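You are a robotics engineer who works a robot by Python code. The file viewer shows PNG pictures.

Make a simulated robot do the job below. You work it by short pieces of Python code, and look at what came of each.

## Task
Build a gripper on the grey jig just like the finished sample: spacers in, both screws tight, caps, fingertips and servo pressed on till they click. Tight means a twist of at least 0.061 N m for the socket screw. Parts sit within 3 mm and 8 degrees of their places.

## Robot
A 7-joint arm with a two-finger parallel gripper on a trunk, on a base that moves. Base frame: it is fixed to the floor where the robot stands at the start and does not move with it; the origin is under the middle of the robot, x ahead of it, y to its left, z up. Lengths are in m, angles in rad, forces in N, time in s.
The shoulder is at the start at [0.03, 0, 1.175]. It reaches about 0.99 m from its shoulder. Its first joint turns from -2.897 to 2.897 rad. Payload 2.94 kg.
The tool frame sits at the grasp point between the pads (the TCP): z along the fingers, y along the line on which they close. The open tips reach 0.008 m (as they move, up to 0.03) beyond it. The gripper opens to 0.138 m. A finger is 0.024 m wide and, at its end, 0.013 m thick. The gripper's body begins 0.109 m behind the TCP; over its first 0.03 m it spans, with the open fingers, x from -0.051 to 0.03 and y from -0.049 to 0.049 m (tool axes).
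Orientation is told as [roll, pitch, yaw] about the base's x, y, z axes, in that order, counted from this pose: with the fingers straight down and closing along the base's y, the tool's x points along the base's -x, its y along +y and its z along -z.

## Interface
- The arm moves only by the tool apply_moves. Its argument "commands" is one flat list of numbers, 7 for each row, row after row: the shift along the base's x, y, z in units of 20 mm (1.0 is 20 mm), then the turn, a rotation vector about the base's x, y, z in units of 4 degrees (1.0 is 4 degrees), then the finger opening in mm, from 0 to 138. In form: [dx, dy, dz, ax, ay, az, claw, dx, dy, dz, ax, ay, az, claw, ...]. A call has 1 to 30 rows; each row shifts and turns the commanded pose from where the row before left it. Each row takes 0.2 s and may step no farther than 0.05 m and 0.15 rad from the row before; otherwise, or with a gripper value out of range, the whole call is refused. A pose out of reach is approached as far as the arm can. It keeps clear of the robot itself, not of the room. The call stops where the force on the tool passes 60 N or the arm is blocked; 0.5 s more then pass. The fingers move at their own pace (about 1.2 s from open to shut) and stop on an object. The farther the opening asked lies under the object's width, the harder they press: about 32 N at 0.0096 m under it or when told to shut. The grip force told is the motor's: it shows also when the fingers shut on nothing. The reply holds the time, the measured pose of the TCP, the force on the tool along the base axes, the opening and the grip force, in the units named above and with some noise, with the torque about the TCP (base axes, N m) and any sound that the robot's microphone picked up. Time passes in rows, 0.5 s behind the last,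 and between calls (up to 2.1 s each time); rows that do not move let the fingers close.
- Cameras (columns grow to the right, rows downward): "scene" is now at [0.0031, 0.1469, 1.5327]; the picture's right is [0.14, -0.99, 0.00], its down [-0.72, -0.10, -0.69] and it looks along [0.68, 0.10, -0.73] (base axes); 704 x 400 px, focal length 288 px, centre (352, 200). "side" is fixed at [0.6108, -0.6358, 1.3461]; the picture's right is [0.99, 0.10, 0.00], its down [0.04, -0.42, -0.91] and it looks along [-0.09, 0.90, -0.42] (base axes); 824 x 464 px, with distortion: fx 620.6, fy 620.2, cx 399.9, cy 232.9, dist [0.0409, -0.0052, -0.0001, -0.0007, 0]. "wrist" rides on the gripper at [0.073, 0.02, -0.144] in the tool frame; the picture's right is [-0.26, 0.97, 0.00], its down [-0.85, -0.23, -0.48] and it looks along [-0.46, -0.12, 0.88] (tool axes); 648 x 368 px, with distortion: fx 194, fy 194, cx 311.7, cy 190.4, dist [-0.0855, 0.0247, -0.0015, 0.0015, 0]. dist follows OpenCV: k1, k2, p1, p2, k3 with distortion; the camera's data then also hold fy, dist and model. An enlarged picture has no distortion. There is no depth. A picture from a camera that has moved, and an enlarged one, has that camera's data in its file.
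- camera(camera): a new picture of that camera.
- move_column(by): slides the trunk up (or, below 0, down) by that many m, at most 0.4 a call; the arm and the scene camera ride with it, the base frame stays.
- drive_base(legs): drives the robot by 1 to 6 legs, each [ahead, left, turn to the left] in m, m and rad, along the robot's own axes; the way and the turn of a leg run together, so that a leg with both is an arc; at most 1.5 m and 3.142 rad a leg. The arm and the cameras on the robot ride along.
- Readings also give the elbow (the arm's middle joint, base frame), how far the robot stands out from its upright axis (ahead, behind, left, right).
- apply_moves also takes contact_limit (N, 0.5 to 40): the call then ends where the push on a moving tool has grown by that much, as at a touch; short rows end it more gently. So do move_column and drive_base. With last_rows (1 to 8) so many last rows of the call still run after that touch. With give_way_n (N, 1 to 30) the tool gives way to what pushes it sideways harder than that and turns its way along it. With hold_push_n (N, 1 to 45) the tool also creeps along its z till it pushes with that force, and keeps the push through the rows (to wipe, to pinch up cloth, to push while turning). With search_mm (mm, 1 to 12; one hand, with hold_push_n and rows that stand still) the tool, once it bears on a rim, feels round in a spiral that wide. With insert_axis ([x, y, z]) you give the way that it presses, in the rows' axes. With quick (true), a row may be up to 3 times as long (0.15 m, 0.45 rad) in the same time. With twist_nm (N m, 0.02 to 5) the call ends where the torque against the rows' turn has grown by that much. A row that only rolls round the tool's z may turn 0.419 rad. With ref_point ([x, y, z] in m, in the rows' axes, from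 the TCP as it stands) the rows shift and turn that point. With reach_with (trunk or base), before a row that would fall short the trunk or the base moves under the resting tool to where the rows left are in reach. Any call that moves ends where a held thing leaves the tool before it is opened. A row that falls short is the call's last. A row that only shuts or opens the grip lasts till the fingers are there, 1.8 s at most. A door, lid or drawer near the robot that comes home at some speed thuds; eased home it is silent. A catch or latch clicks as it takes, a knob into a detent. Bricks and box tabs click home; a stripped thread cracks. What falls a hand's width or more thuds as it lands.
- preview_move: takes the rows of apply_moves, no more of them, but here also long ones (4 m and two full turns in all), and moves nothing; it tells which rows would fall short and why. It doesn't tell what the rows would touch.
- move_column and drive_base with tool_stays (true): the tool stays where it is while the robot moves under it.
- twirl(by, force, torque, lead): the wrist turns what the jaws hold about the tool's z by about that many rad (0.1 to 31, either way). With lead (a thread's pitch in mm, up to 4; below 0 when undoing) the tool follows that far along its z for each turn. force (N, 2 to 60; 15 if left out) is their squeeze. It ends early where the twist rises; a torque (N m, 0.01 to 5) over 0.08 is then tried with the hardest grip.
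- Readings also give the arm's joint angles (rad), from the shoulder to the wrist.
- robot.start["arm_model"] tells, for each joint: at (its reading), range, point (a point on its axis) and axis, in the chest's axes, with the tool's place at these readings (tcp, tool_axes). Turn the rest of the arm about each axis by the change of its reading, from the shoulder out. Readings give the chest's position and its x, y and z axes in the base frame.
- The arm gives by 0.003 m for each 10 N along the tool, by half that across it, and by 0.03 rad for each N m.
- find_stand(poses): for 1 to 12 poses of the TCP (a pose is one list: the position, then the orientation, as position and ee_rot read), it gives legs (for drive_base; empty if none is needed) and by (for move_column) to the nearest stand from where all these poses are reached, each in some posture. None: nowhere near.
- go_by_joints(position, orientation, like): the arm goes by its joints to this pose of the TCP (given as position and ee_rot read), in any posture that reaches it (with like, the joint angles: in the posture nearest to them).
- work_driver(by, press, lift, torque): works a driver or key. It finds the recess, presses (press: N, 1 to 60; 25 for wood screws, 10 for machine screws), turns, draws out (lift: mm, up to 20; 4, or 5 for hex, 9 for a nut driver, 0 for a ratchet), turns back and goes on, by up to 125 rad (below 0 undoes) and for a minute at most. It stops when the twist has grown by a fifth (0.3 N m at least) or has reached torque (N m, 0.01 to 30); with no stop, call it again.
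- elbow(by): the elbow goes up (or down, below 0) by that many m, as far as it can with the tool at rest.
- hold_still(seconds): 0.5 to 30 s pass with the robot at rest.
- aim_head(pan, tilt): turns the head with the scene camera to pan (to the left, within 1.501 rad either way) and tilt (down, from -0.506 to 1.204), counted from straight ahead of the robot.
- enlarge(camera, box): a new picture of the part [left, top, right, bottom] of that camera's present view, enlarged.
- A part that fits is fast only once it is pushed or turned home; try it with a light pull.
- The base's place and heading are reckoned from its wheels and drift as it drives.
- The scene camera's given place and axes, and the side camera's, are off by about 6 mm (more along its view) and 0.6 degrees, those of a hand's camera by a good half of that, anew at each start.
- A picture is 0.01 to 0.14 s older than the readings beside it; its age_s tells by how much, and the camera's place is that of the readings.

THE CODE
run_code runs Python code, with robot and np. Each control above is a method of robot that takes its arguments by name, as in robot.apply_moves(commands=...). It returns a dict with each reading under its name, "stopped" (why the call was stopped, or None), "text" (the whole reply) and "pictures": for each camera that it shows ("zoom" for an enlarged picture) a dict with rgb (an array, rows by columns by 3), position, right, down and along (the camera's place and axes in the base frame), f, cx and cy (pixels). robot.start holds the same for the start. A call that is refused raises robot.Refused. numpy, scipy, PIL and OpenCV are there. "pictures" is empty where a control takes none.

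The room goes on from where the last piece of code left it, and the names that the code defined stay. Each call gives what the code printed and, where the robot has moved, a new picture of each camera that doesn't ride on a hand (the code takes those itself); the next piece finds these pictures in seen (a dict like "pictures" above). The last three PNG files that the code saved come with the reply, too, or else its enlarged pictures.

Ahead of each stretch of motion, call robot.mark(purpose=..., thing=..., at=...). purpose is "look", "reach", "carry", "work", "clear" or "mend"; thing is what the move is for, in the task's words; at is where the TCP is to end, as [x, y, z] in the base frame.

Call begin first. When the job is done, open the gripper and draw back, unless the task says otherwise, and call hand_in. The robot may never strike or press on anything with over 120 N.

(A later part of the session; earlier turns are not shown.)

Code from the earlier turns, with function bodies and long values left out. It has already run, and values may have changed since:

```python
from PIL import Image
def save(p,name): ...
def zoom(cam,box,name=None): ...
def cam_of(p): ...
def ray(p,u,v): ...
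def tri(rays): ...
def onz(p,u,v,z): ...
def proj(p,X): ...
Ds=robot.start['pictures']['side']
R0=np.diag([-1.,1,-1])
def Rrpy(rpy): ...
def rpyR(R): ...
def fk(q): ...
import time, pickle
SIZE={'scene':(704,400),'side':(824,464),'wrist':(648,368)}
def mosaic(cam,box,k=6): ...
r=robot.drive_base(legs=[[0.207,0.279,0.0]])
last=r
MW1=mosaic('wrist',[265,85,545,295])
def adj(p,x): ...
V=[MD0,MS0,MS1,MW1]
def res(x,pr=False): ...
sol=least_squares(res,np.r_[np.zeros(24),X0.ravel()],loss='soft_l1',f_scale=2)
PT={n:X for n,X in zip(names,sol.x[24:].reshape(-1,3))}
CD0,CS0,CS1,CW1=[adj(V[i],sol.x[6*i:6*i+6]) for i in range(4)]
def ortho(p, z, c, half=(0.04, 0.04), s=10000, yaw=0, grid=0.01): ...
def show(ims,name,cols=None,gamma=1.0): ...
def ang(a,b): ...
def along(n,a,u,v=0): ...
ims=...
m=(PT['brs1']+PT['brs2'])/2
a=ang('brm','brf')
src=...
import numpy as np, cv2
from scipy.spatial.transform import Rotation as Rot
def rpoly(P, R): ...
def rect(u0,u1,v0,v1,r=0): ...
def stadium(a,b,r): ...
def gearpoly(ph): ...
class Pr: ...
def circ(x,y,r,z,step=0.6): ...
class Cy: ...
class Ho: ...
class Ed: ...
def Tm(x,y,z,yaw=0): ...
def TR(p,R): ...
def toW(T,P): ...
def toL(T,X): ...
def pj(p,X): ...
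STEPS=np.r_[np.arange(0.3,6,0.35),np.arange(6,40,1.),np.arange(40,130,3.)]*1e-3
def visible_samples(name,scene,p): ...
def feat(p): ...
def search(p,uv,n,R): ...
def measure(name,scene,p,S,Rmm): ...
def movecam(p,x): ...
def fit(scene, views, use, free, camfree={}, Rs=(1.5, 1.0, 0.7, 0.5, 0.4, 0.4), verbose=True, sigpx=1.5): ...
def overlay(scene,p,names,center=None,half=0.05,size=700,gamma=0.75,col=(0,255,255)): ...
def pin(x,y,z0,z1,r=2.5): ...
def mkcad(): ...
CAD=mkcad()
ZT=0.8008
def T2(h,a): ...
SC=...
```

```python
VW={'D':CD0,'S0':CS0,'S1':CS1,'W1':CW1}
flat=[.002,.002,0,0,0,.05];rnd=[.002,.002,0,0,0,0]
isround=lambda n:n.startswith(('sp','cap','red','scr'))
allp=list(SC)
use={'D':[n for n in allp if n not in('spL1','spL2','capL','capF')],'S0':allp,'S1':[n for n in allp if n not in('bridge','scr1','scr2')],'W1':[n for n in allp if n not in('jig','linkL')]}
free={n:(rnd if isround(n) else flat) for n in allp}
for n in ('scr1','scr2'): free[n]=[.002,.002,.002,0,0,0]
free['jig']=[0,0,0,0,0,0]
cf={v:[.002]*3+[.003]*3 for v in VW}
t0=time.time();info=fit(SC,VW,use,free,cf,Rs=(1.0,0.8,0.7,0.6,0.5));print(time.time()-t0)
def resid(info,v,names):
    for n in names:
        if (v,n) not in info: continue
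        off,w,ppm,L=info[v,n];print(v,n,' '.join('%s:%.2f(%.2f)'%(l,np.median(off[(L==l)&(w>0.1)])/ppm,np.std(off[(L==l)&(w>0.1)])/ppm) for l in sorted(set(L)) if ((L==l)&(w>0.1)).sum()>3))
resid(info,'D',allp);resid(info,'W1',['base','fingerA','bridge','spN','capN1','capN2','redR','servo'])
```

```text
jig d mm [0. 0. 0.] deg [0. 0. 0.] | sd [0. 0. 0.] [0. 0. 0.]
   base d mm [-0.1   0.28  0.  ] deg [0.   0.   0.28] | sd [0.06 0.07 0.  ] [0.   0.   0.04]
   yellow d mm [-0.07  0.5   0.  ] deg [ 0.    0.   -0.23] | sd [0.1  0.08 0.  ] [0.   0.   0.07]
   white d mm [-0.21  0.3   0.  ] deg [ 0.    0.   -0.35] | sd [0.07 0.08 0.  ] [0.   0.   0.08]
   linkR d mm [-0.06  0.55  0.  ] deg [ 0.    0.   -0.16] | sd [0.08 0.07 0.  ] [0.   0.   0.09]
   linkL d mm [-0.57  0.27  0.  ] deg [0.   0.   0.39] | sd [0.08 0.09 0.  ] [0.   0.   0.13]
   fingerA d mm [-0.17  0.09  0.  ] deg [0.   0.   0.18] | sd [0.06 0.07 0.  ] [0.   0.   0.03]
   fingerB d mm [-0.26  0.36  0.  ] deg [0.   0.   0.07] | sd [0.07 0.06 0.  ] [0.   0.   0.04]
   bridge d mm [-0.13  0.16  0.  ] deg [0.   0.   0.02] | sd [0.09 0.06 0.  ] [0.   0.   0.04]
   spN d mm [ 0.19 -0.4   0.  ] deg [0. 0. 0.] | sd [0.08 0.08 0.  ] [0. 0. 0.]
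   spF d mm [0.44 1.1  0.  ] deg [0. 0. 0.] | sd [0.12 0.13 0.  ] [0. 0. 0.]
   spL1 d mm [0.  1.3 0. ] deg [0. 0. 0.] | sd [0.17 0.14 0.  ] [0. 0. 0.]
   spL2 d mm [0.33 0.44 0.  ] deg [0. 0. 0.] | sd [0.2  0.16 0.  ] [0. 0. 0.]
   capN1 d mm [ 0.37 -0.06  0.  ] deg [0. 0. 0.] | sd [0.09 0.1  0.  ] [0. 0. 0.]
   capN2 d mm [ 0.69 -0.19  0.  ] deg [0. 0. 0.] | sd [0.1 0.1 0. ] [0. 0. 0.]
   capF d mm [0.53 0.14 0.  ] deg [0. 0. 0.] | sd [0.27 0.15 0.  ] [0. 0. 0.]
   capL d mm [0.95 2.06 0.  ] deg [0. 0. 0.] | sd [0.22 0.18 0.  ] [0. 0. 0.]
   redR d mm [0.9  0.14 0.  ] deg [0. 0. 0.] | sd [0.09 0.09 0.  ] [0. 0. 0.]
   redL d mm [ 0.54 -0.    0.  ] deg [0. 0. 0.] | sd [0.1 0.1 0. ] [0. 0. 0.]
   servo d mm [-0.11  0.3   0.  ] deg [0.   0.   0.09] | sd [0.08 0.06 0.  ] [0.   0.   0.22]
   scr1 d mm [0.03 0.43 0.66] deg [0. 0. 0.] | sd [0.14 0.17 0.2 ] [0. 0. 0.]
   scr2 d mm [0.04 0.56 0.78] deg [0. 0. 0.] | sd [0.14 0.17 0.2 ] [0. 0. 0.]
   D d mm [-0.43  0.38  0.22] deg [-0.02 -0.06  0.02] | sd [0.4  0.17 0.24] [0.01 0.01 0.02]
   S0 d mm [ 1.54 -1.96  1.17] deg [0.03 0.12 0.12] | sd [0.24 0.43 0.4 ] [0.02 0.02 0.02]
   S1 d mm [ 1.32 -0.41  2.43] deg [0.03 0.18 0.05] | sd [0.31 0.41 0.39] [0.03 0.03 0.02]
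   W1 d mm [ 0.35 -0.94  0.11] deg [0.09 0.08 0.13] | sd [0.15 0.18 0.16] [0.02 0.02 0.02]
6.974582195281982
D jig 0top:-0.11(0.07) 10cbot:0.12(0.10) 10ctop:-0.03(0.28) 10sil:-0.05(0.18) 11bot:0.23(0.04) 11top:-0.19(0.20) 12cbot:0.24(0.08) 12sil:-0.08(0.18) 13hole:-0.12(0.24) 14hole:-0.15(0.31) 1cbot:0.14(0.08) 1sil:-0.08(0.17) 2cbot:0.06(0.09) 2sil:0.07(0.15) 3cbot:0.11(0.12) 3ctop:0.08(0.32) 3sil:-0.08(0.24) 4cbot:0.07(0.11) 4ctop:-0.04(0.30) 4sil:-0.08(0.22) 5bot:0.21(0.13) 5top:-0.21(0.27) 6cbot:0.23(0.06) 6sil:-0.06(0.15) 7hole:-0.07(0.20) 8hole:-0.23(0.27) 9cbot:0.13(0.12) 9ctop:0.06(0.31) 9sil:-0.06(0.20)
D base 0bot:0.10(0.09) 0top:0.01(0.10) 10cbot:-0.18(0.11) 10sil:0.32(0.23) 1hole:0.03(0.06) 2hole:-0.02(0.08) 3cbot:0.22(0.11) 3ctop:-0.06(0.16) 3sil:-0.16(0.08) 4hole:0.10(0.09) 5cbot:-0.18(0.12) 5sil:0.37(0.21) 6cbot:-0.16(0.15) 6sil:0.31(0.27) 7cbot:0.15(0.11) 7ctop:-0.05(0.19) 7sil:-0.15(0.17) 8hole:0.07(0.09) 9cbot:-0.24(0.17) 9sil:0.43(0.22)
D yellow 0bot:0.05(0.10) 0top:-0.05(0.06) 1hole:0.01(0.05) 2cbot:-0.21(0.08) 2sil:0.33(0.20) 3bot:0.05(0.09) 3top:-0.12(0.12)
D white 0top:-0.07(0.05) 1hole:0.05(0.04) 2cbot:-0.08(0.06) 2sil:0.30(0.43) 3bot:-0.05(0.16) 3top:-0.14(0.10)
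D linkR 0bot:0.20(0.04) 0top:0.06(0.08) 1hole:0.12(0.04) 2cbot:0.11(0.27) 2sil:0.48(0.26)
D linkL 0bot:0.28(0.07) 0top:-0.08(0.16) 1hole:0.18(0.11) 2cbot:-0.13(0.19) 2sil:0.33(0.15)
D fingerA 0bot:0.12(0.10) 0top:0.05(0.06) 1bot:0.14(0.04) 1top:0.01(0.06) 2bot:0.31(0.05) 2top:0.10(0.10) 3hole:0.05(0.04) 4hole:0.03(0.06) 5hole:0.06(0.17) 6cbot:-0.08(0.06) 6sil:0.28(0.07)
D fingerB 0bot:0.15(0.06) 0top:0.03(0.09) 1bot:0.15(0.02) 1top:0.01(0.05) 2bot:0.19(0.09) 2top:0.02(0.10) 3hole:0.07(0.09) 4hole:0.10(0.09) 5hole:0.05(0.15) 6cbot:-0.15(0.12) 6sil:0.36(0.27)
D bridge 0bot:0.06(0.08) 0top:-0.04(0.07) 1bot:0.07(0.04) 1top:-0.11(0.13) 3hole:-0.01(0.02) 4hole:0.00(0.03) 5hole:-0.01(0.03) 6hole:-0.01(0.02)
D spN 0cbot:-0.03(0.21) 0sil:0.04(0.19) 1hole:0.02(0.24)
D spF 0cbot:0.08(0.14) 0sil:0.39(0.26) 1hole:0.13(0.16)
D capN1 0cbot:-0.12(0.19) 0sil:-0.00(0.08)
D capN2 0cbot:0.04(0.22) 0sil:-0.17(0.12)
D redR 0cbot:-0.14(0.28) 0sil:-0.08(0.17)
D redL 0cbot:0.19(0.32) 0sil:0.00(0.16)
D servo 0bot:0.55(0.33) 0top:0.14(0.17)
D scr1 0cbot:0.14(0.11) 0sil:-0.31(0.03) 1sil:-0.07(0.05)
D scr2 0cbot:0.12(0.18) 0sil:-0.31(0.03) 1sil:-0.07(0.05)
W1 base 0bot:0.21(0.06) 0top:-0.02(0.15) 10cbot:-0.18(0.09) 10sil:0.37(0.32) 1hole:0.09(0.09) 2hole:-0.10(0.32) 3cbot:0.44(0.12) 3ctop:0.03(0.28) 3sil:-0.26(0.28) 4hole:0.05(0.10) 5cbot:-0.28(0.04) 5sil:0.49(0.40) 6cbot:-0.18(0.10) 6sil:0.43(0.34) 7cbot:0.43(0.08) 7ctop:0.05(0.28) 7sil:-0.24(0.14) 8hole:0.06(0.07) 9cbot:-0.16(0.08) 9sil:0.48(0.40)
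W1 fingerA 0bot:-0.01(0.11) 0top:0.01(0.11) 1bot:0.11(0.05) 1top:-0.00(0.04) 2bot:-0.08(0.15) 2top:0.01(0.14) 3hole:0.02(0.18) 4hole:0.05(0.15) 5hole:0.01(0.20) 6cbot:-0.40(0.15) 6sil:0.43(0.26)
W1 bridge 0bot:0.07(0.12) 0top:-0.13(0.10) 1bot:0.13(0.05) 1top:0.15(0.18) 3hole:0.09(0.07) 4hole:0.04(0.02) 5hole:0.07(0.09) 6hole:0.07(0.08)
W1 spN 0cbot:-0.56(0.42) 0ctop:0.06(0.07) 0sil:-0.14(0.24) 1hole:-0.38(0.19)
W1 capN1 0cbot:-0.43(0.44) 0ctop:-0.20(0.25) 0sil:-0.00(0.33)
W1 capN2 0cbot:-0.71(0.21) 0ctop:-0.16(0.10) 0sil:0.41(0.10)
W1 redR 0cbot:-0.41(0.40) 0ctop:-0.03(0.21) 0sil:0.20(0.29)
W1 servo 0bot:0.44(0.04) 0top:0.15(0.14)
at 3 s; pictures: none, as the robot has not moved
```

```python
def pin(x,y,z0,z1,r=2.8): return Cy(x,y,r,z0,z1,ch=1.5,wt=0,wb=0.3,ws=1.)
def mkcad():
    C={};t=8
    C['base']=[Pr(rpoly([(-12,-16),(13,-16),(13,-34),(99,-34),(99,34),(13,34),(13,16),(-12,16)],[3,0,8,8,8,8,0,3]),0,t),Ho(0,0,4.22,t),Ho(73,0,2.75,t)]
    for s in (1,-1):
        C['base']+=[Cy(23,22*s,6.9,t,26),Ho(23,22*s,2.55,26,0.6),pin(56,15.5*s,t,32),pin(88,12*s,t,32)]
    link=[Pr(stadium((0,0),(46,0),7),0,t),Ho(0,0,3.2,t),pin(46,0,t,24.2)]
    C['link']=link
    C['yellow']=link+[Pr(gearpoly(-4),0,t,wt=0.6,wb=0.1)];C['white']=link+[Pr(gearpoly(-14),0,t,wt=0.6,wb=0.1)]
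    for nm,s in (('fingerR',1),('fingerL',-1)):
        h=[(0,0),(32,3.5*s),(70.4,26.7*s),(94.4,26.7*s)]
        C[nm]=[Pr(stadium(h[i],h[i+1],7.5),0,t) for i in range(3)]+[Ho(*h[0],3.2,t),Ho(*h[1],3.2,t),Ho(*h[2],2.72,t),pin(*h[3],t,18)]
    C['bridge']=[Pr(rpoly([(-8,-29.5),(47,-29.5),(47,-19.5),(73,-19.5),(73,19.5),(47,19.5),(47,29.5),(-8,29.5)],[6,6,0,6,6,0,6,6]),0,t),Pr(rect(19.5,46.5,-23.6,23.6,2),t,15),Ed(rect(22.4,43.6,-20.7,20.7),15.05)]
    for s in (1,-1): C['bridge']+=[Ho(0,22*s,2.75,t),Ho(65,12*s,3.25,t)]
    C['jig']=[Pr(rect(-20,197.5,-72,72,10),-10,0,wt=0.4,wb=0),Cy(0,0,3.9,0,6.5,ch=1.5,wt=0),pin(73,0,0,6.5,2.45)]
    for s in (1,-1):
        C['jig']+=[Cy(85.6,50.6*s,6.42,0,6.9,wt=0.3),Cy(117.6,47.1*s,6.42,0,6.9,wt=0.3),Pr(rect(149.5,186.5,24*s-6,24*s+6),0,16,wt=0.4),pin(156,23.9*s,16,22.5,2.42)]
        C['jig']+=[Ho(-8,60*s,4.3,0.2,0.3),Ho(186,60*s,4.3,0.2,0.3)]
    C['spacer']=[Cy(0,0,6.75,0,9.6,ch=0.5),Ho(0,0,3.25,9.4,0.4)]
    C['cap']=[Cy(0,0,7.2,0,11,ch=1.2)]
    C['tip']=[Cy(0,0,10.7,0,15.3,ch=1.3)]
    C['servo']=[Pr(rect(-10,10,-20,20,1.5),0,31.3,wb=0.1)]
    C['screw']=[Cy(0,0,3.95,-5,0,ch=0.4),Cy(0,0,2.35,-11,-5,wt=0,wb=0)]
    return C
KIND={'jig':'jig','base':'base','yellow':'yellow','white':'white','linkR':'link','linkL':'link','fingerA':'fingerL','fingerB':'fingerR','bridge':'bridge','servo':'servo','scr1':'screw','scr2':'screw','redR':'tip','redL':'tip'}
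for n in SC:
    if n.startswith('sp'): KIND[n]='spacer'
    if n.startswith('cap'): KIND[n]='cap'
def recad():
    for n in KIND: SC[n]=(CAD[KIND[n]],SC[n][1])
CAD=mkcad();recad()
info=fit(SC,VW,use,free,cf,Rs=(1.0,0.8,0.7,0.6,0.5),verbose=False)
resid(info,'D',['jig','spN','spF','capN1','capN2','redR','redL','servo','scr1'])
def yawof(T): return np.degrees(np.arctan2(T[1,0],T[0,0]))
for n in SC: print(n,np.round(SC[n][1][:3,3]*1e3,1),round(yawof(SC[n][1]),2))
# walls
print('wall far',[tri([ray(CD0,*a),ray(CS1,*b)]) for a,b in [((1365,213),(193,78))]])
print('corner line',tri([ray(CD0,1385,110),ray(CS1,163,20)]))
show([overlay(SC,CD0,[n],SC[n][1][:3,3]+[0,0,0.005],0.016,500) for n in ('spN','capN2','redR')]+[overlay(SC,CD0,['jig'],toW(SC['jig'][1],c),0.016,500) for c in ((0,0,3),(85.6,-50,3),(156,-24,16))],'a.png',3)

# ---- motion helpers
def Rt(psi,lean=0.,roll=0.): return Rot.from_euler('ZYX',[psi,-lean,roll],degrees=True).as_matrix()@R0
CMD=dict(p=np.array(last['position'],float),a=np.array([0.05,0.,0.]),w=138.)
def rows_for(way,vmax=0.04,wmax=0.14,blend=0.03,acc=0.4):
    # way: list of (pos, (psi,lean,roll) or None, opening or None)
    K=[np.r_[CMD['p'],CMD['a'],CMD['w']]]
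    for wp in way:
        a=K[-1][3:6] if len(wp)<2 or wp[1] is None else np.r_[np.atleast_1d(wp[1]),0,0][:3]
        K.append(np.r_[wp[0],a,K[-1][6] if len(wp)<3 or wp[2] is None else wp[2]])
    K=np.array(K,float);P=[K[0]]
    for i in range(1,len(K)-1):
        l0=np.linalg.norm(K[i,:3]-K[i-1,:3]);l1=np.linalg.norm(K[i+1,:3]-K[i,:3])
        a=K[i]+(K[i-1]-K[i])*min(0.5,blend/max(l0,1e-6));b=K[i]+(K[i+1]-K[i])*min(0.5,blend/max(l1,1e-6))
        for t in np.linspace(0,1,15): P.append((1-t)**2*a+2*t*(1-t)*K[i]+t*t*b)
    P=np.array(P+[K[-1]]);d=np.diff(P,axis=0)
    m=np.maximum.reduce([np.linalg.norm(d[:,:3],axis=1)/vmax,np.radians(np.linalg.norm(d[:,3:6],axis=1))/wmax,np.abs(d[:,6])/22])+1e-9
    s=np.r_[0,np.cumsum(m)];n=1
    while True:
        i=np.arange(n);v=np.minimum(1,np.minimum((i+1)*acc,(n-i)*acc*0.8))
        if v.sum()>=s[-1]-1e-9: break
        n+=1
    ss=np.r_[0,np.cumsum(v)]/v.sum()*s[-1];Q=np.stack([np.interp(ss,s,P[:,j]) for j in range(7)],1);rows=[]
    for a,b in zip(Q[:-1],Q[1:]):
        rv=Rot.from_matrix(Rt(*b[3:6])@Rt(*a[3:6]).T).as_rotvec()
        rows.append(np.r_[(b[:3]-a[:3])/0.02,np.degrees(rv)/4,np.clip(b[6],0,138)])
    return np.array(rows),Q
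LOG=[]
def brief(r):
    e=np.degrees(Rot.from_matrix(Rrpy(r['ee_rot'])@Rt(*CMD['a']).T).as_rotvec())
    print('t',r['t'],'pos',r['position'],'err mm',np.round((np.array(r['position'])-CMD['p'])*1e3,1),'rot err',np.round(e,2),'F',r['force'],'Tq',r['wrist_torque'],'w',r['gripper_width'],'gf',r['grasp_force'],'stop',r['stopped'],{k:v for k,v in r.items() if 'sound' in k or 'mean' in k})
    std={'t','position','ee_rot','force','wrist_torque','gripper_width','grasp_force','joint angles','elbow','trunk travel left (down, up)','robot x, y, heading','stands out','chest position','chest axes','head pan, tilt'}
    for l in r['text'].split('\n'):
        if l.split(':')[0] not in std: print('   >',l)
def go(way,prev=False,tail=0,**kw):
    global last
    kk={k:kw.pop(k) for k in ('vmax','wmax','blend','acc') if k in kw}
    rows,Q=rows_for(way,**kk)
    if tail: rows=np.r_[rows,np.tile(np.r_[np.zeros(6),rows[-1,6]],(tail,1))];Q=np.r_[Q,np.tile(Q[-1],(tail,1))]
    if prev:
        print(len(rows),'rows',robot.preview_move(commands=rows[:30].ravel().tolist())['text']);return
    for i in range(0,len(rows),30):
        last=robot.apply_moves(commands=rows[i:i+30].ravel().tolist(),**kw);q=Q[min(i+30,len(rows))]
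        CMD.update(p=q[:3].copy(),a=q[3:6].copy(),w=float(q[6]));LOG.append({k:v for k,v in last.items() if k!='pictures'});brief(last)
        if last['stopped']: CMD['p']=np.array(last['position'],float);break
    return last
g=toW(SC['base'][1],(52,0,0));print(g)
go([([0.70,0.19,1.0],35,100),([g[0],g[1],0.93],yawof(SC['base'][1]),84),([g[0],g[1],0.875],)],prev=True)
```

```text
D jig 0top:-0.12(0.07) 10cbot:0.13(0.11) 10ctop:0.19(0.29) 10sil:0.04(0.21) 11bot:0.24(0.04) 11top:-0.20(0.20) 12cbot:0.15(0.07) 12sil:-0.02(0.16) 13hole:-0.05(0.25) 14hole:-0.11(0.28) 1cbot:0.10(0.08) 1sil:0.04(0.16) 2cbot:0.04(0.09) 2sil:0.10(0.16) 3cbot:0.01(0.13) 3ctop:0.27(0.29) 3sil:0.01(0.24) 4cbot:-0.02(0.11) 4ctop:0.35(0.35) 4sil:-0.01(0.23) 5bot:0.21(0.13) 5top:-0.21(0.27) 6cbot:0.25(0.07) 6sil:0.03(0.14) 7hole:-0.01(0.20) 8hole:-0.25(0.26) 9cbot:0.13(0.12) 9ctop:0.11(0.31) 9sil:0.03(0.22)
D spN 0cbot:0.08(0.20) 0sil:0.13(0.08) 1hole:-0.00(0.19)
D spF 0cbot:0.21(0.12) 0sil:0.12(0.20) 1hole:0.12(0.19)
D capN1 0cbot:0.18(0.14) 0sil:0.15(0.25)
D capN2 0cbot:0.18(0.15) 0sil:0.19(0.26)
D redR 0cbot:0.22(0.14) 0sil:0.16(0.21)
D redL 0cbot:0.07(0.13) 0sil:0.17(0.24)
D servo 0top:0.01(0.21)
D scr1 0cbot:0.02(0.05) 0sil:0.00(0.02) 1sil:-0.02(0.06)
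jig [545.7 287.6 810.8] 0.4
base [801.9 184.5 800.8] 51.31
yellow [815.7  67.5 800.8] 104.87
white [846.3 327.8 800.8] 86.75
linkR [733.2 132.7 800.8] 78.25
linkL [789.3 358.6 800.8] -86.64
fingerA [556.6 149.1 800.8] -90.64
fingerB [634.8 434.3 800.8] -176.76
bridge [651.7  72.1 800.8] 68.81
spN [584.4 182.1 800.8] 0.0
spF [887.6 373.4 800.8] 0.0
spL1 [774.9 587.6 800.8] 0.0
spL2 [870.7 581.9 800.8] 0.0
capN1 [537.  181.6 800.8] 0.0
capN2 [619.  183.2 800.8] 0.0
capF [887.  122.3 800.8] 0.0
capL [827.6 583.3 800.8] 0.0
redR [594.8 138.5 800.8] 0.0
redL [669.5 420.9 800.8] 0.0
servo [684.8 177.1 800.8] 89.63
scr1 [755.   63.1 822.7] 0.0
scr2 [755.3  31.1 822.7] 0.0
wall far [(array([0.9238, 0.6157, 0.7995]), [0.0011228861426957172, 0.0011228861426956572])]
corner line (array([0.9314, 0.633 , 0.8346]), [0.0013898432699492671, 0.0013898432699496095])
[0.8344 0.2251 0.8008]
12 rows every row is in reach
at 3 s; pictures: scene, side, a.png
```

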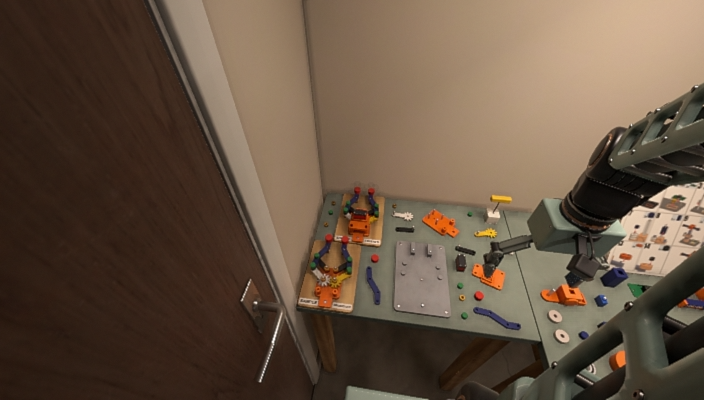

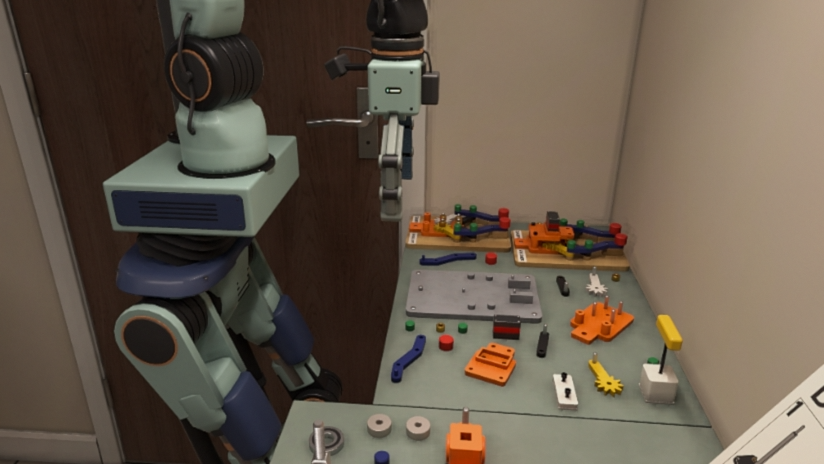

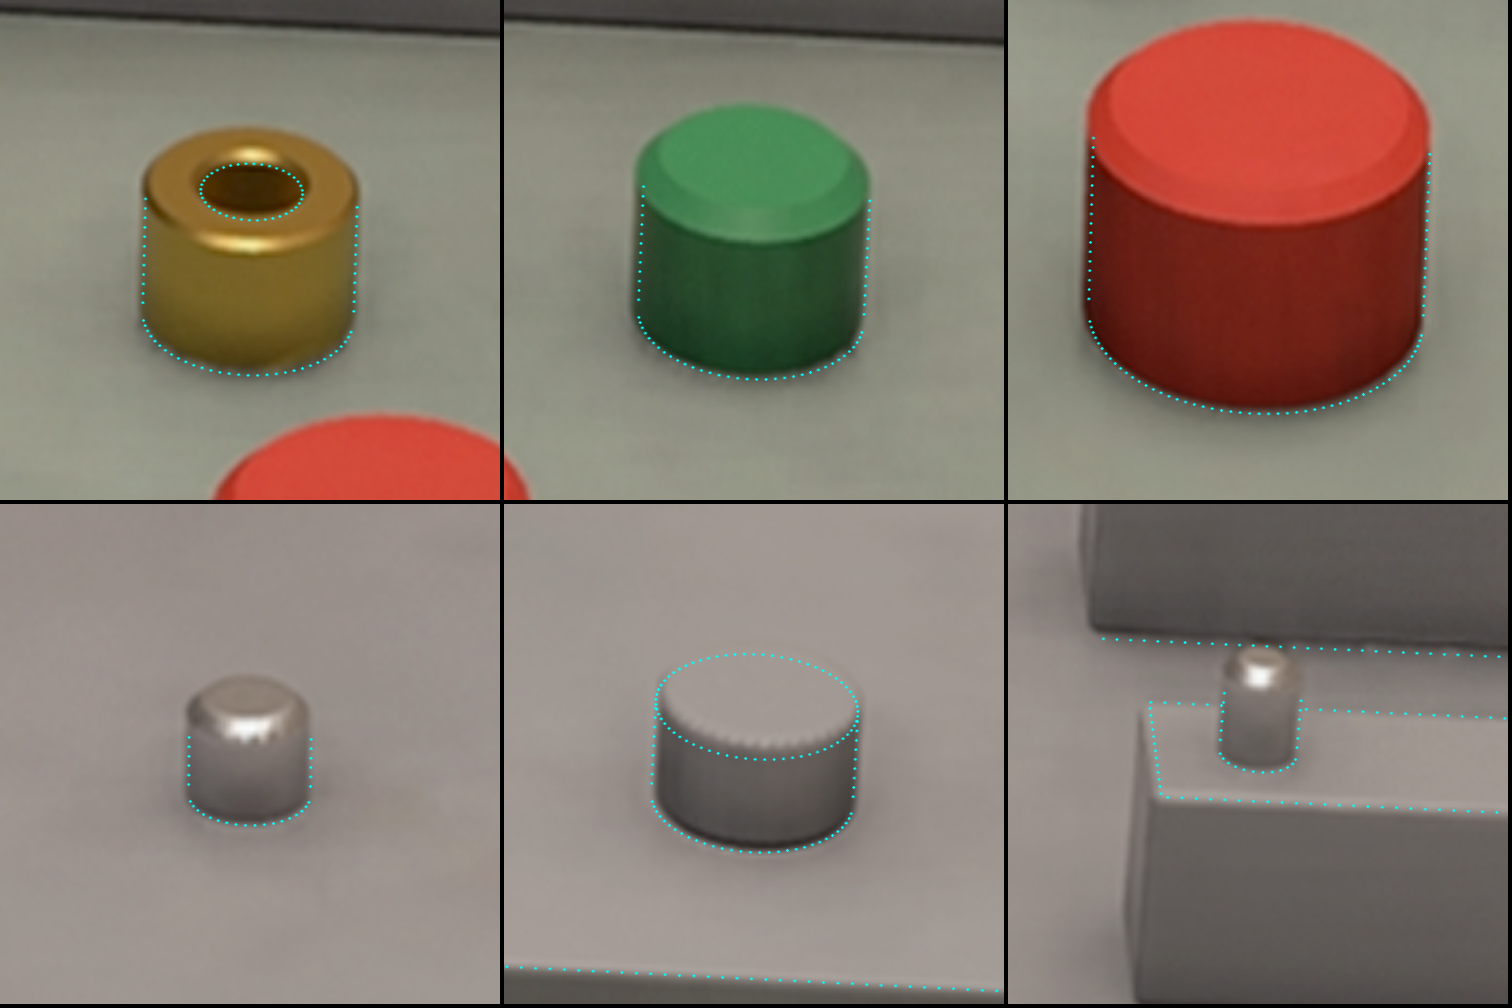

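```python
robot.mark(purpose='reach',thing='base plate',at=[g[0],g[1],0.826])
go([([0.72,0.195,0.99],38,96),([g[0],g[1],0.925],yawof(SC['base'][1]),84),([g[0],g[1],0.875],)])
def box_around(cam,c,half):
    p=RAW[cam]() ;uv=proj(p,np.array(c))[0];z=(np.array(c)-p['position'])@p['along'];hx,hy=np.broadcast_to(half,2)*p['f']/z
    W,H=SIZE[cam];return [max(0,uv[0]-hx),max(0,uv[1]-hy),min(W,uv[0]+hx),min(H,uv[1]+hy)]
RAW={'side':lambda:Ds,'scene':lambda:robot.camera(camera='scene')['pictures']['scene'],'wrist':lambda:robot.camera(camera='wrist')['pictures']['wrist']}
w=RAW['wrist']();save(w,'a.png')
MW2=mosaic('wrist',[130,20,500,270]);save(MW2,'b.png')
MD2=mosaic('side',[500,100,690,350]);save(MD2,'c.png');L2=last
print(last['text'])
```

```text
t 6.1 pos [0.8343, 0.2257, 0.8748] err mm [-0.1  0.6 -0.2] rot err [0.09 0.3  0.09] F [0.5, -0.4, 0.3] Tq [0.03, 0.02, -0.01] w 0.0844 gf 0.1 stop None {}
   > joints allow a turn about the tool's z of: [4.538, -2.443]
t: 6.1
position: [0.8343, 0.2257, 0.8748]
ee_rot: [0.005, 0.002, 0.897]
force: [0.5, -0.4, 0.3]
wrist_torque: [0.03, 0.02, -0.01]
gripper_width: 0.0844
grasp_force: 0.1
joint angles: [0.15, 0.972, 0.096, 1.319, -0.101, 0.86, -0.927]
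elbow: [0.5475, 0.2363, 1.3495]
joints allow a turn about the tool's z of: [4.538, -2.443]
trunk travel left (down, up): [-0.395, 0.058]
robot x, y, heading: [0.2057, 0.2799, -0.002]
stands out: [0.685, 0.283, 0.283, 0.283]
chest position: [0.2055, 0.2798, 1.1747]
chest axes: [[1.0, 0.0005, 0.0001], [-0.0005, 1.0, 0.0], [-0.0001, 0.0, 1.0]]
head pan, tilt: [0.143, 0.813]
at 6 s; pictures: scene, side, a.png, c.png
```

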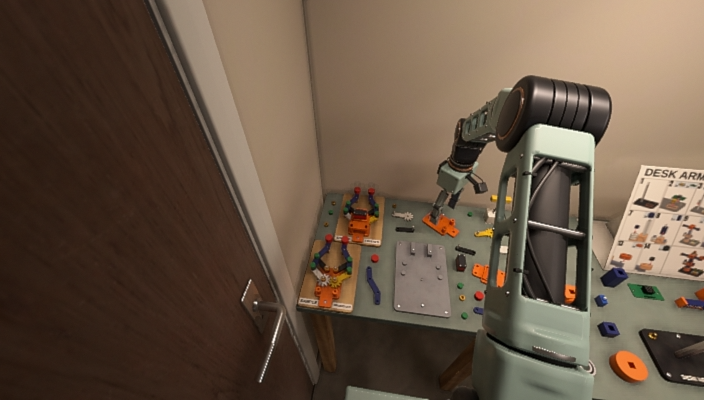

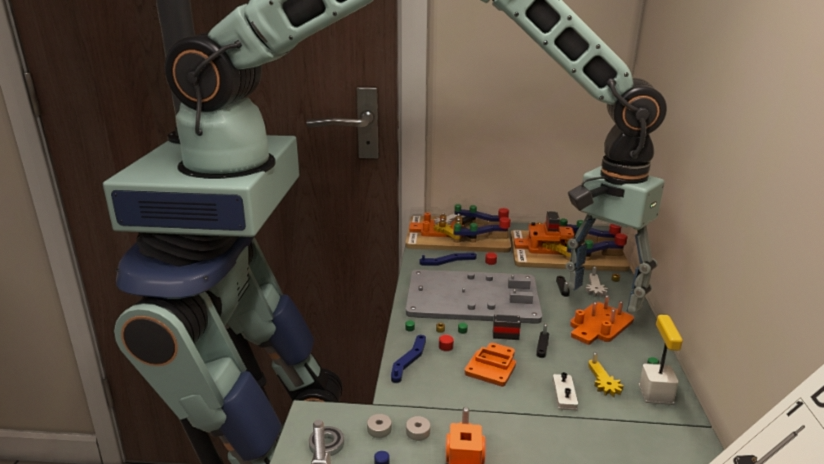

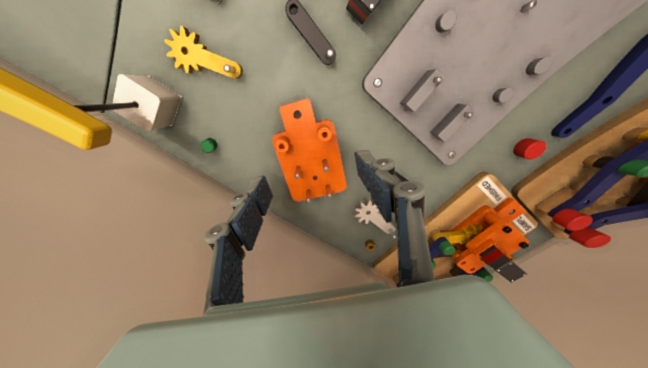

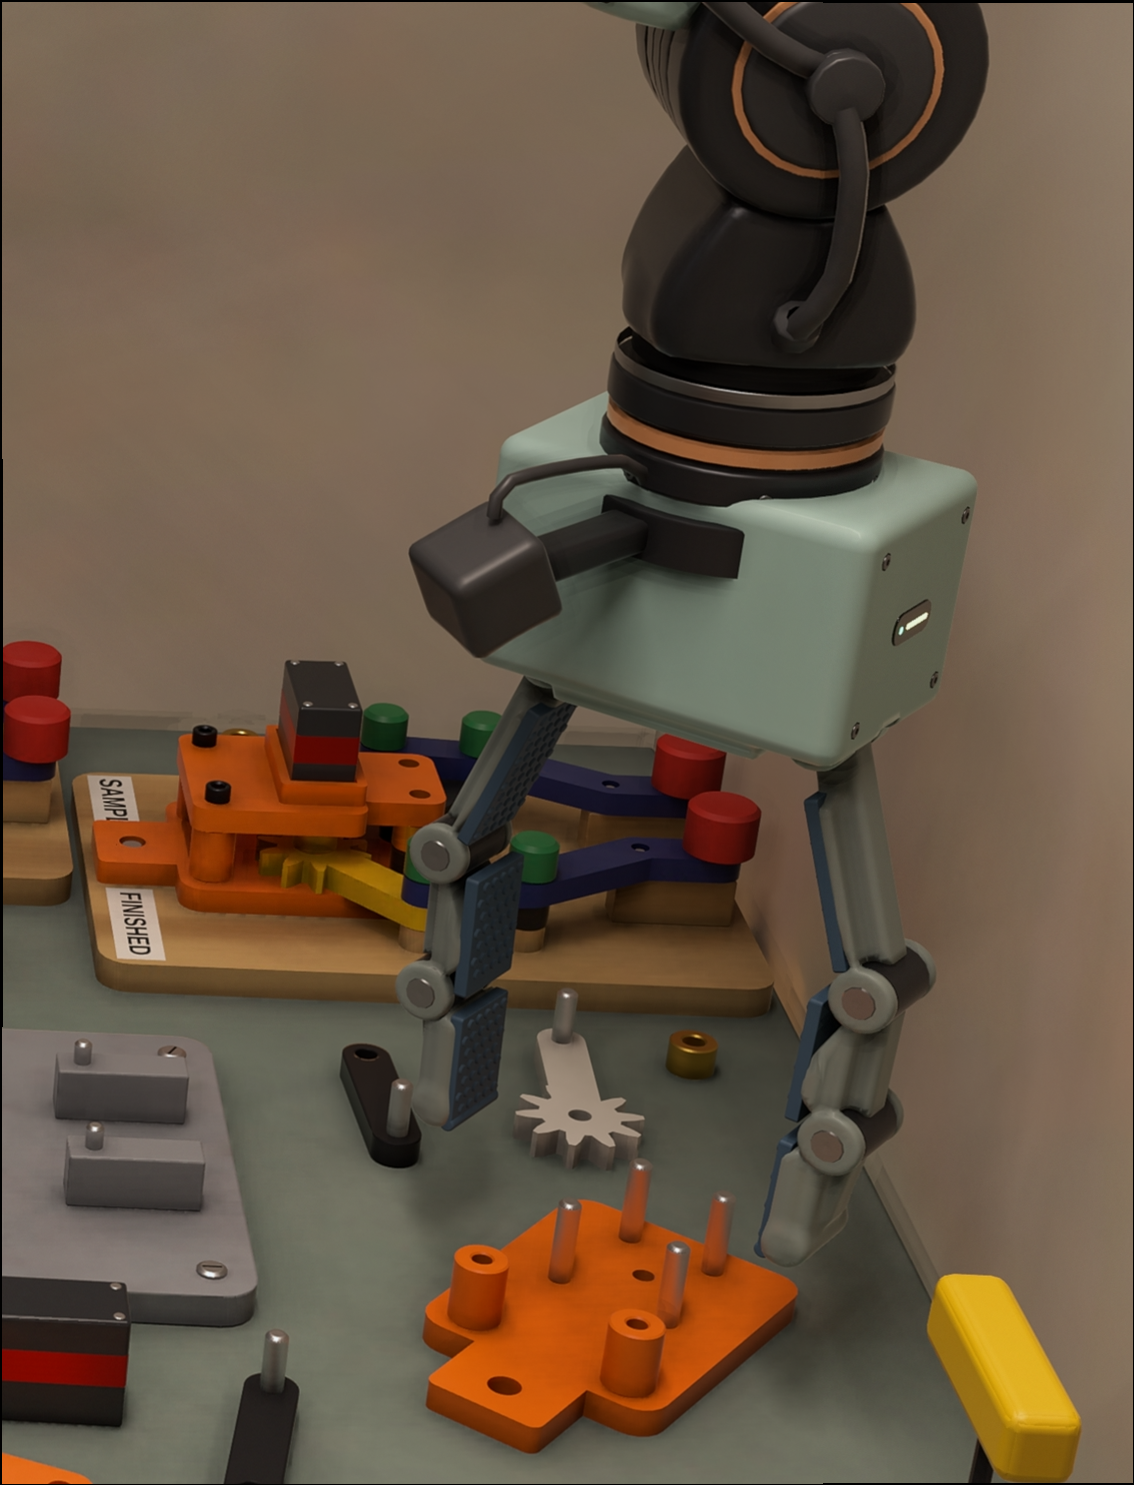

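```python
def axes(p):
    M=np.stack([p['right'],p['down'],p['along']],1);U,_,Vt=np.linalg.svd(M);return U@Vt
def Tcam(p): return TR(p['position'],axes(p))
def setcam(p,T):
    q={k:v for k,v in p.items() if k!='_f'};q['position']=T[:3,3].copy();q['right'],q['down'],q['along']=T[:3,:3].T.copy();return q
def Ttool(r): return TR(np.array(r['position'],float),Rrpy(r['ee_rot']))
inv=np.linalg.inv
TD=Tcam(VW['D'])
for r_,m in ((robot.start,robot.start['pictures']['wrist']),(r,MW1),(L2,MW2)):
    X=inv(Ttool(r_))@Tcam(m);print(X[:3,3],Rot.from_matrix(X[:3,:3]).as_rotvec())
E1=inv(Tcam(MW1))@Tcam(VW['W1'])
W2=setcam(MW2,Tcam(MW2)@E1);D2=setcam(MD2,TD)
vs={'W':W2}
us=['base','yellow','linkR','jig','capF','white']
fit(SC,vs,{'W':us},{}, {'W':[.005]*3+[.01]*3},Rs=(4,3,2,1.5,1,0.7,0.5,0.4))
E2=inv(Tcam(MW2))@Tcam(W2)
for E in (E1,E2): print(E[:3,3]*1e3,np.degrees(Rot.from_matrix(E[:3,:3]).as_rotvec()))
im=overlay(SC,W2,us,[0.81,0.22,0.82],0.16,1400);Image.fromarray(im).save('a.png')
vs={'D':D2};info=fit(SC,vs,{'D':['base','white','jig','linkL']},{},{});resid(info,'D',['base'])
```

```text
[ 0.0724  0.019  -0.1437] [-0.3481 -0.4537  1.793 ]
[ 0.0722  0.0194 -0.1439] [-0.3489 -0.454   1.7946]
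[ 0.074   0.0197 -0.1434] [-0.3481 -0.454   1.7921]
   W d mm [1.46 0.5  0.28] deg [ 0.22  0.21 -0.06] | sd [0.1  0.06 0.03] [0.02 0.03 0.01]
[ 0.3028 -0.4529  1.7473] [ 0.2168 -0.0099 -0.2449]
[-0.1618  0.9785  2.1989] [ 0.2553  0.2241 -0.0548]
D base 0bot:0.07(0.06) 0top:-0.02(0.13) 10cbot:-0.05(0.05) 10sil:0.16(0.15) 1hole:0.01(0.03) 2hole:-0.03(0.05) 3cbot:0.18(0.05) 3ctop:-0.07(0.19) 3sil:-0.07(0.12) 4hole:0.06(0.10) 5cbot:-0.06(0.03) 5sil:0.21(0.19) 6cbot:-0.04(0.05) 6sil:0.13(0.21) 7cbot:0.15(0.12) 7ctop:-0.06(0.22) 7sil:-0.07(0.20) 8hole:0.02(0.11) 9cbot:-0.09(0.01) 9sil:0.37(0.16)
at 6 s; pictures: a.png
```

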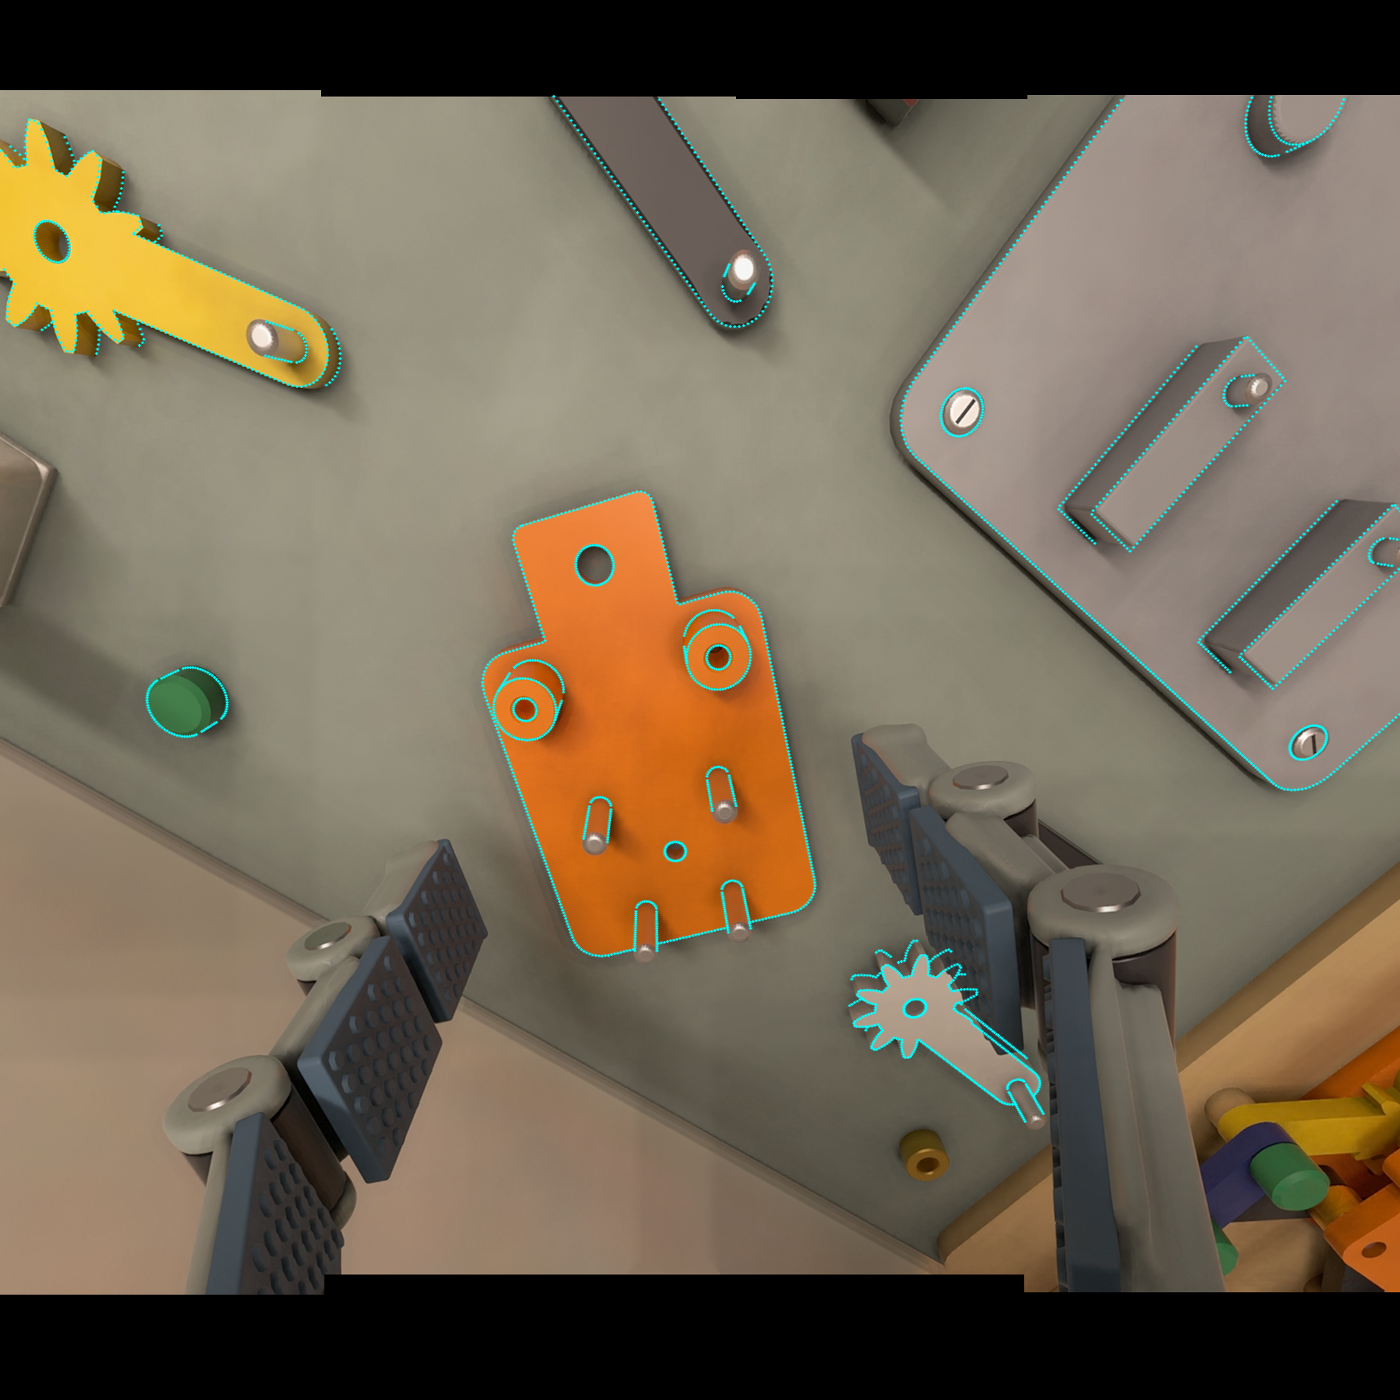

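```python
def unov(p,center,half,size,uv):
    center=np.array(center,float);c=pj(p,center[None])[0];ppm=p['f']/((center-p['position'])@p['along']);s=size/(2*half*ppm)
    return (np.array(uv,float)+0.5-size/2)/s+c
XN=TR([0.073,0.0195,-0.1437],Rot.from_rotvec([-0.3484,-0.4539,1.7932]).as_matrix())
Tt=Tcam(MW2)@inv(XN);print(Tt[:3,3])
ft={'k2+':((421,992),(980,777)),'k1+':((435,853),(1100,892)),'k2-':((826,1145),(323,936)),'k1-':((859,1001),(216,1088)),'tip+':((448,1130),(852,738)),'tip-':((756,1253),(446,840)),'tip+b':((497,1097),(866,840)),'padtop+':((467,1020),(903,797))}
for k,(a,b) in ft.items():
    X,e=tri([ray(D2,a[0]+.5,a[1]+.5),ray(W2,*unov(W2,[0.81,0.22,0.82],0.16,1400,b))]);print(k,np.round(X*1e3,1),'tool',np.round(toL(Tt,X),1),np.round(e[0]*1e3,2))
show([overlay(SC,D2,[],toW(Tt,(12,s*45,10)),0.03,700) for s in (1,-1)]+[overlay(SC,W2,[],toW(Tt,(0,s*45,10)),0.03,700) for s in (1,-1)],'a.png',2,gamma=0.8)
```

```text
[0.8335 0.225  0.8745]
k2+ [781.7 249.9 887.1] tool [ 12.9  56.1 -12.3] 0.04
k1+ [781.  249.9 927.7] tool [ 13.4  56.9 -52.9] 0.17
k2- [869.  179.4 886.8] tool [ 13.6 -56.1 -12.5] 0.21
k1- [870.1 178.9 926.7] tool [ 13.4 -57.1 -52.5] 0.18
tip+ [792.4 243.4 849.5] tool [11.2 43.5 25.2] 0.47
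tip- [859.9 189.4 849. ] tool [ 11.4 -42.9  25.3] 0.07
tip+b [807.2 259.9 851.1] tool [-10.9  42.2  23.6] 0.05
padtop+ [792.6 244.6 882.2] tool [10.2 44.3 -7.5] 0.74
at 6 s; pictures: a.png
```

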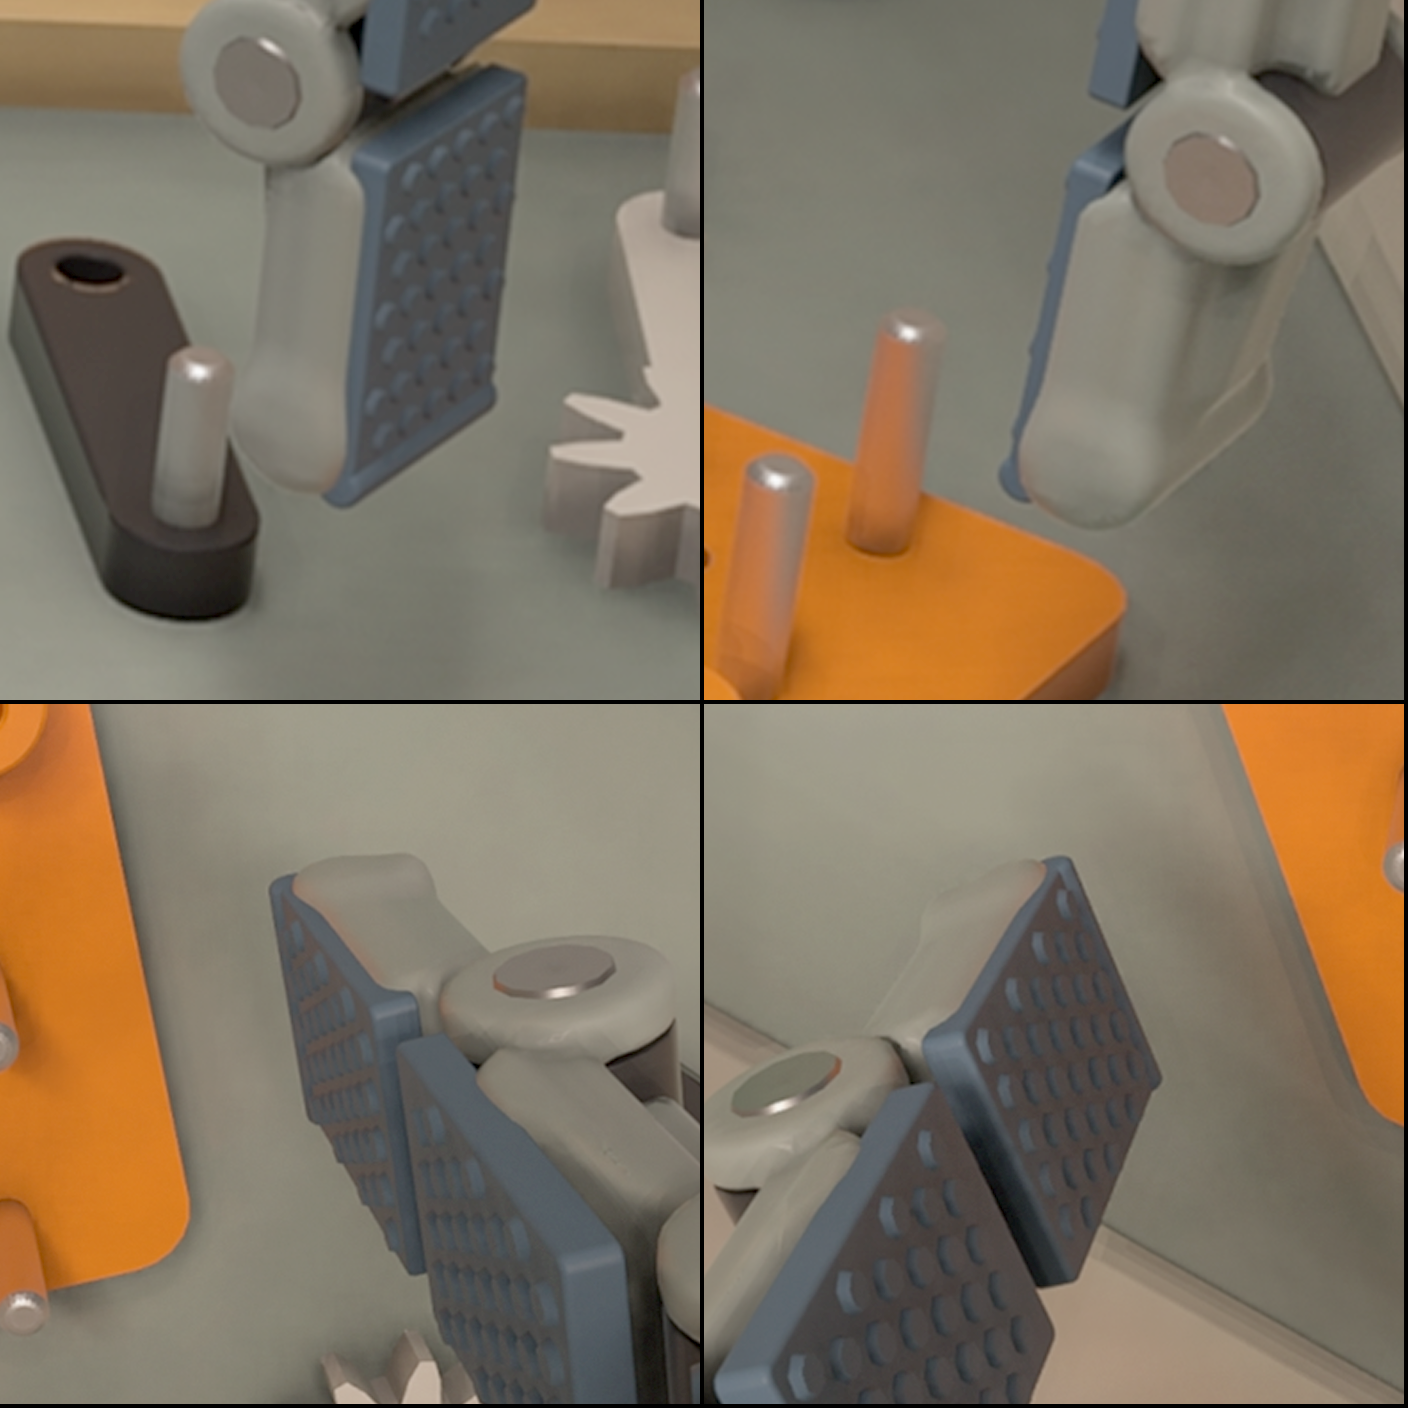

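```python
def tipz(w): return (np.sqrt(75**2-(w/2-15.8)**2)-45)*1e-3
def angs(R,ref):
    a=Rot.from_matrix(R@R0.T).as_euler('ZYX',degrees=True);a[1]*=-1
    a[0]+=360*np.round((ref-a[0])/360);return a
def now():
    w=robot.camera(camera='wrist')['pictures']['wrist'];return Tcam(w)@inv(XN)
XS=[]
def sync(pr=True):
    global TT
    TT=now();a=angs(TT[:3,:3],CMD['a'][0])
    if pr: print('   actual',np.round(TT[:3,3]*1e3,1),np.round(a,2),'miss',np.round((TT[:3,3]-CMD['p'])*1e3,1),np.round(a-CMD['a'],2))
    CMD['p']=TT[:3,3].copy();CMD['a']=a
    XS.append(inv(Ttool(last))@TT@XN)
    return TT
sync()
psi=yawof(SC['base'][1])
go([([g[0],g[1],ZT+0.0018+tipz(68)],psi)],vmax=0.02);sync()
```

```text
actual [833.5 225.  874.5] [51.45 -0.12  0.26] miss [-0.9 -0.1 -0.5] [ 0.15 -0.12  0.26]
t 7.6 pos [0.8359, 0.2275, 0.8301] err mm [ 1.5  2.4 -0.3] rot err [-0.18 -0.22  0.03] F [0.2, 1.1, 0.0] Tq [0.01, -0.04, 0.02] w 0.0844 gf 0.0 stop None {}
   > joints allow a turn about the tool's z of: [4.538, -2.618]
   actual [836.8 226.5 830.6] [51.34 -0.06 -0.39] miss [2.4 1.4 0.2] [ 0.03 -0.06 -0.39]
at 8 s; pictures: scene, side
```

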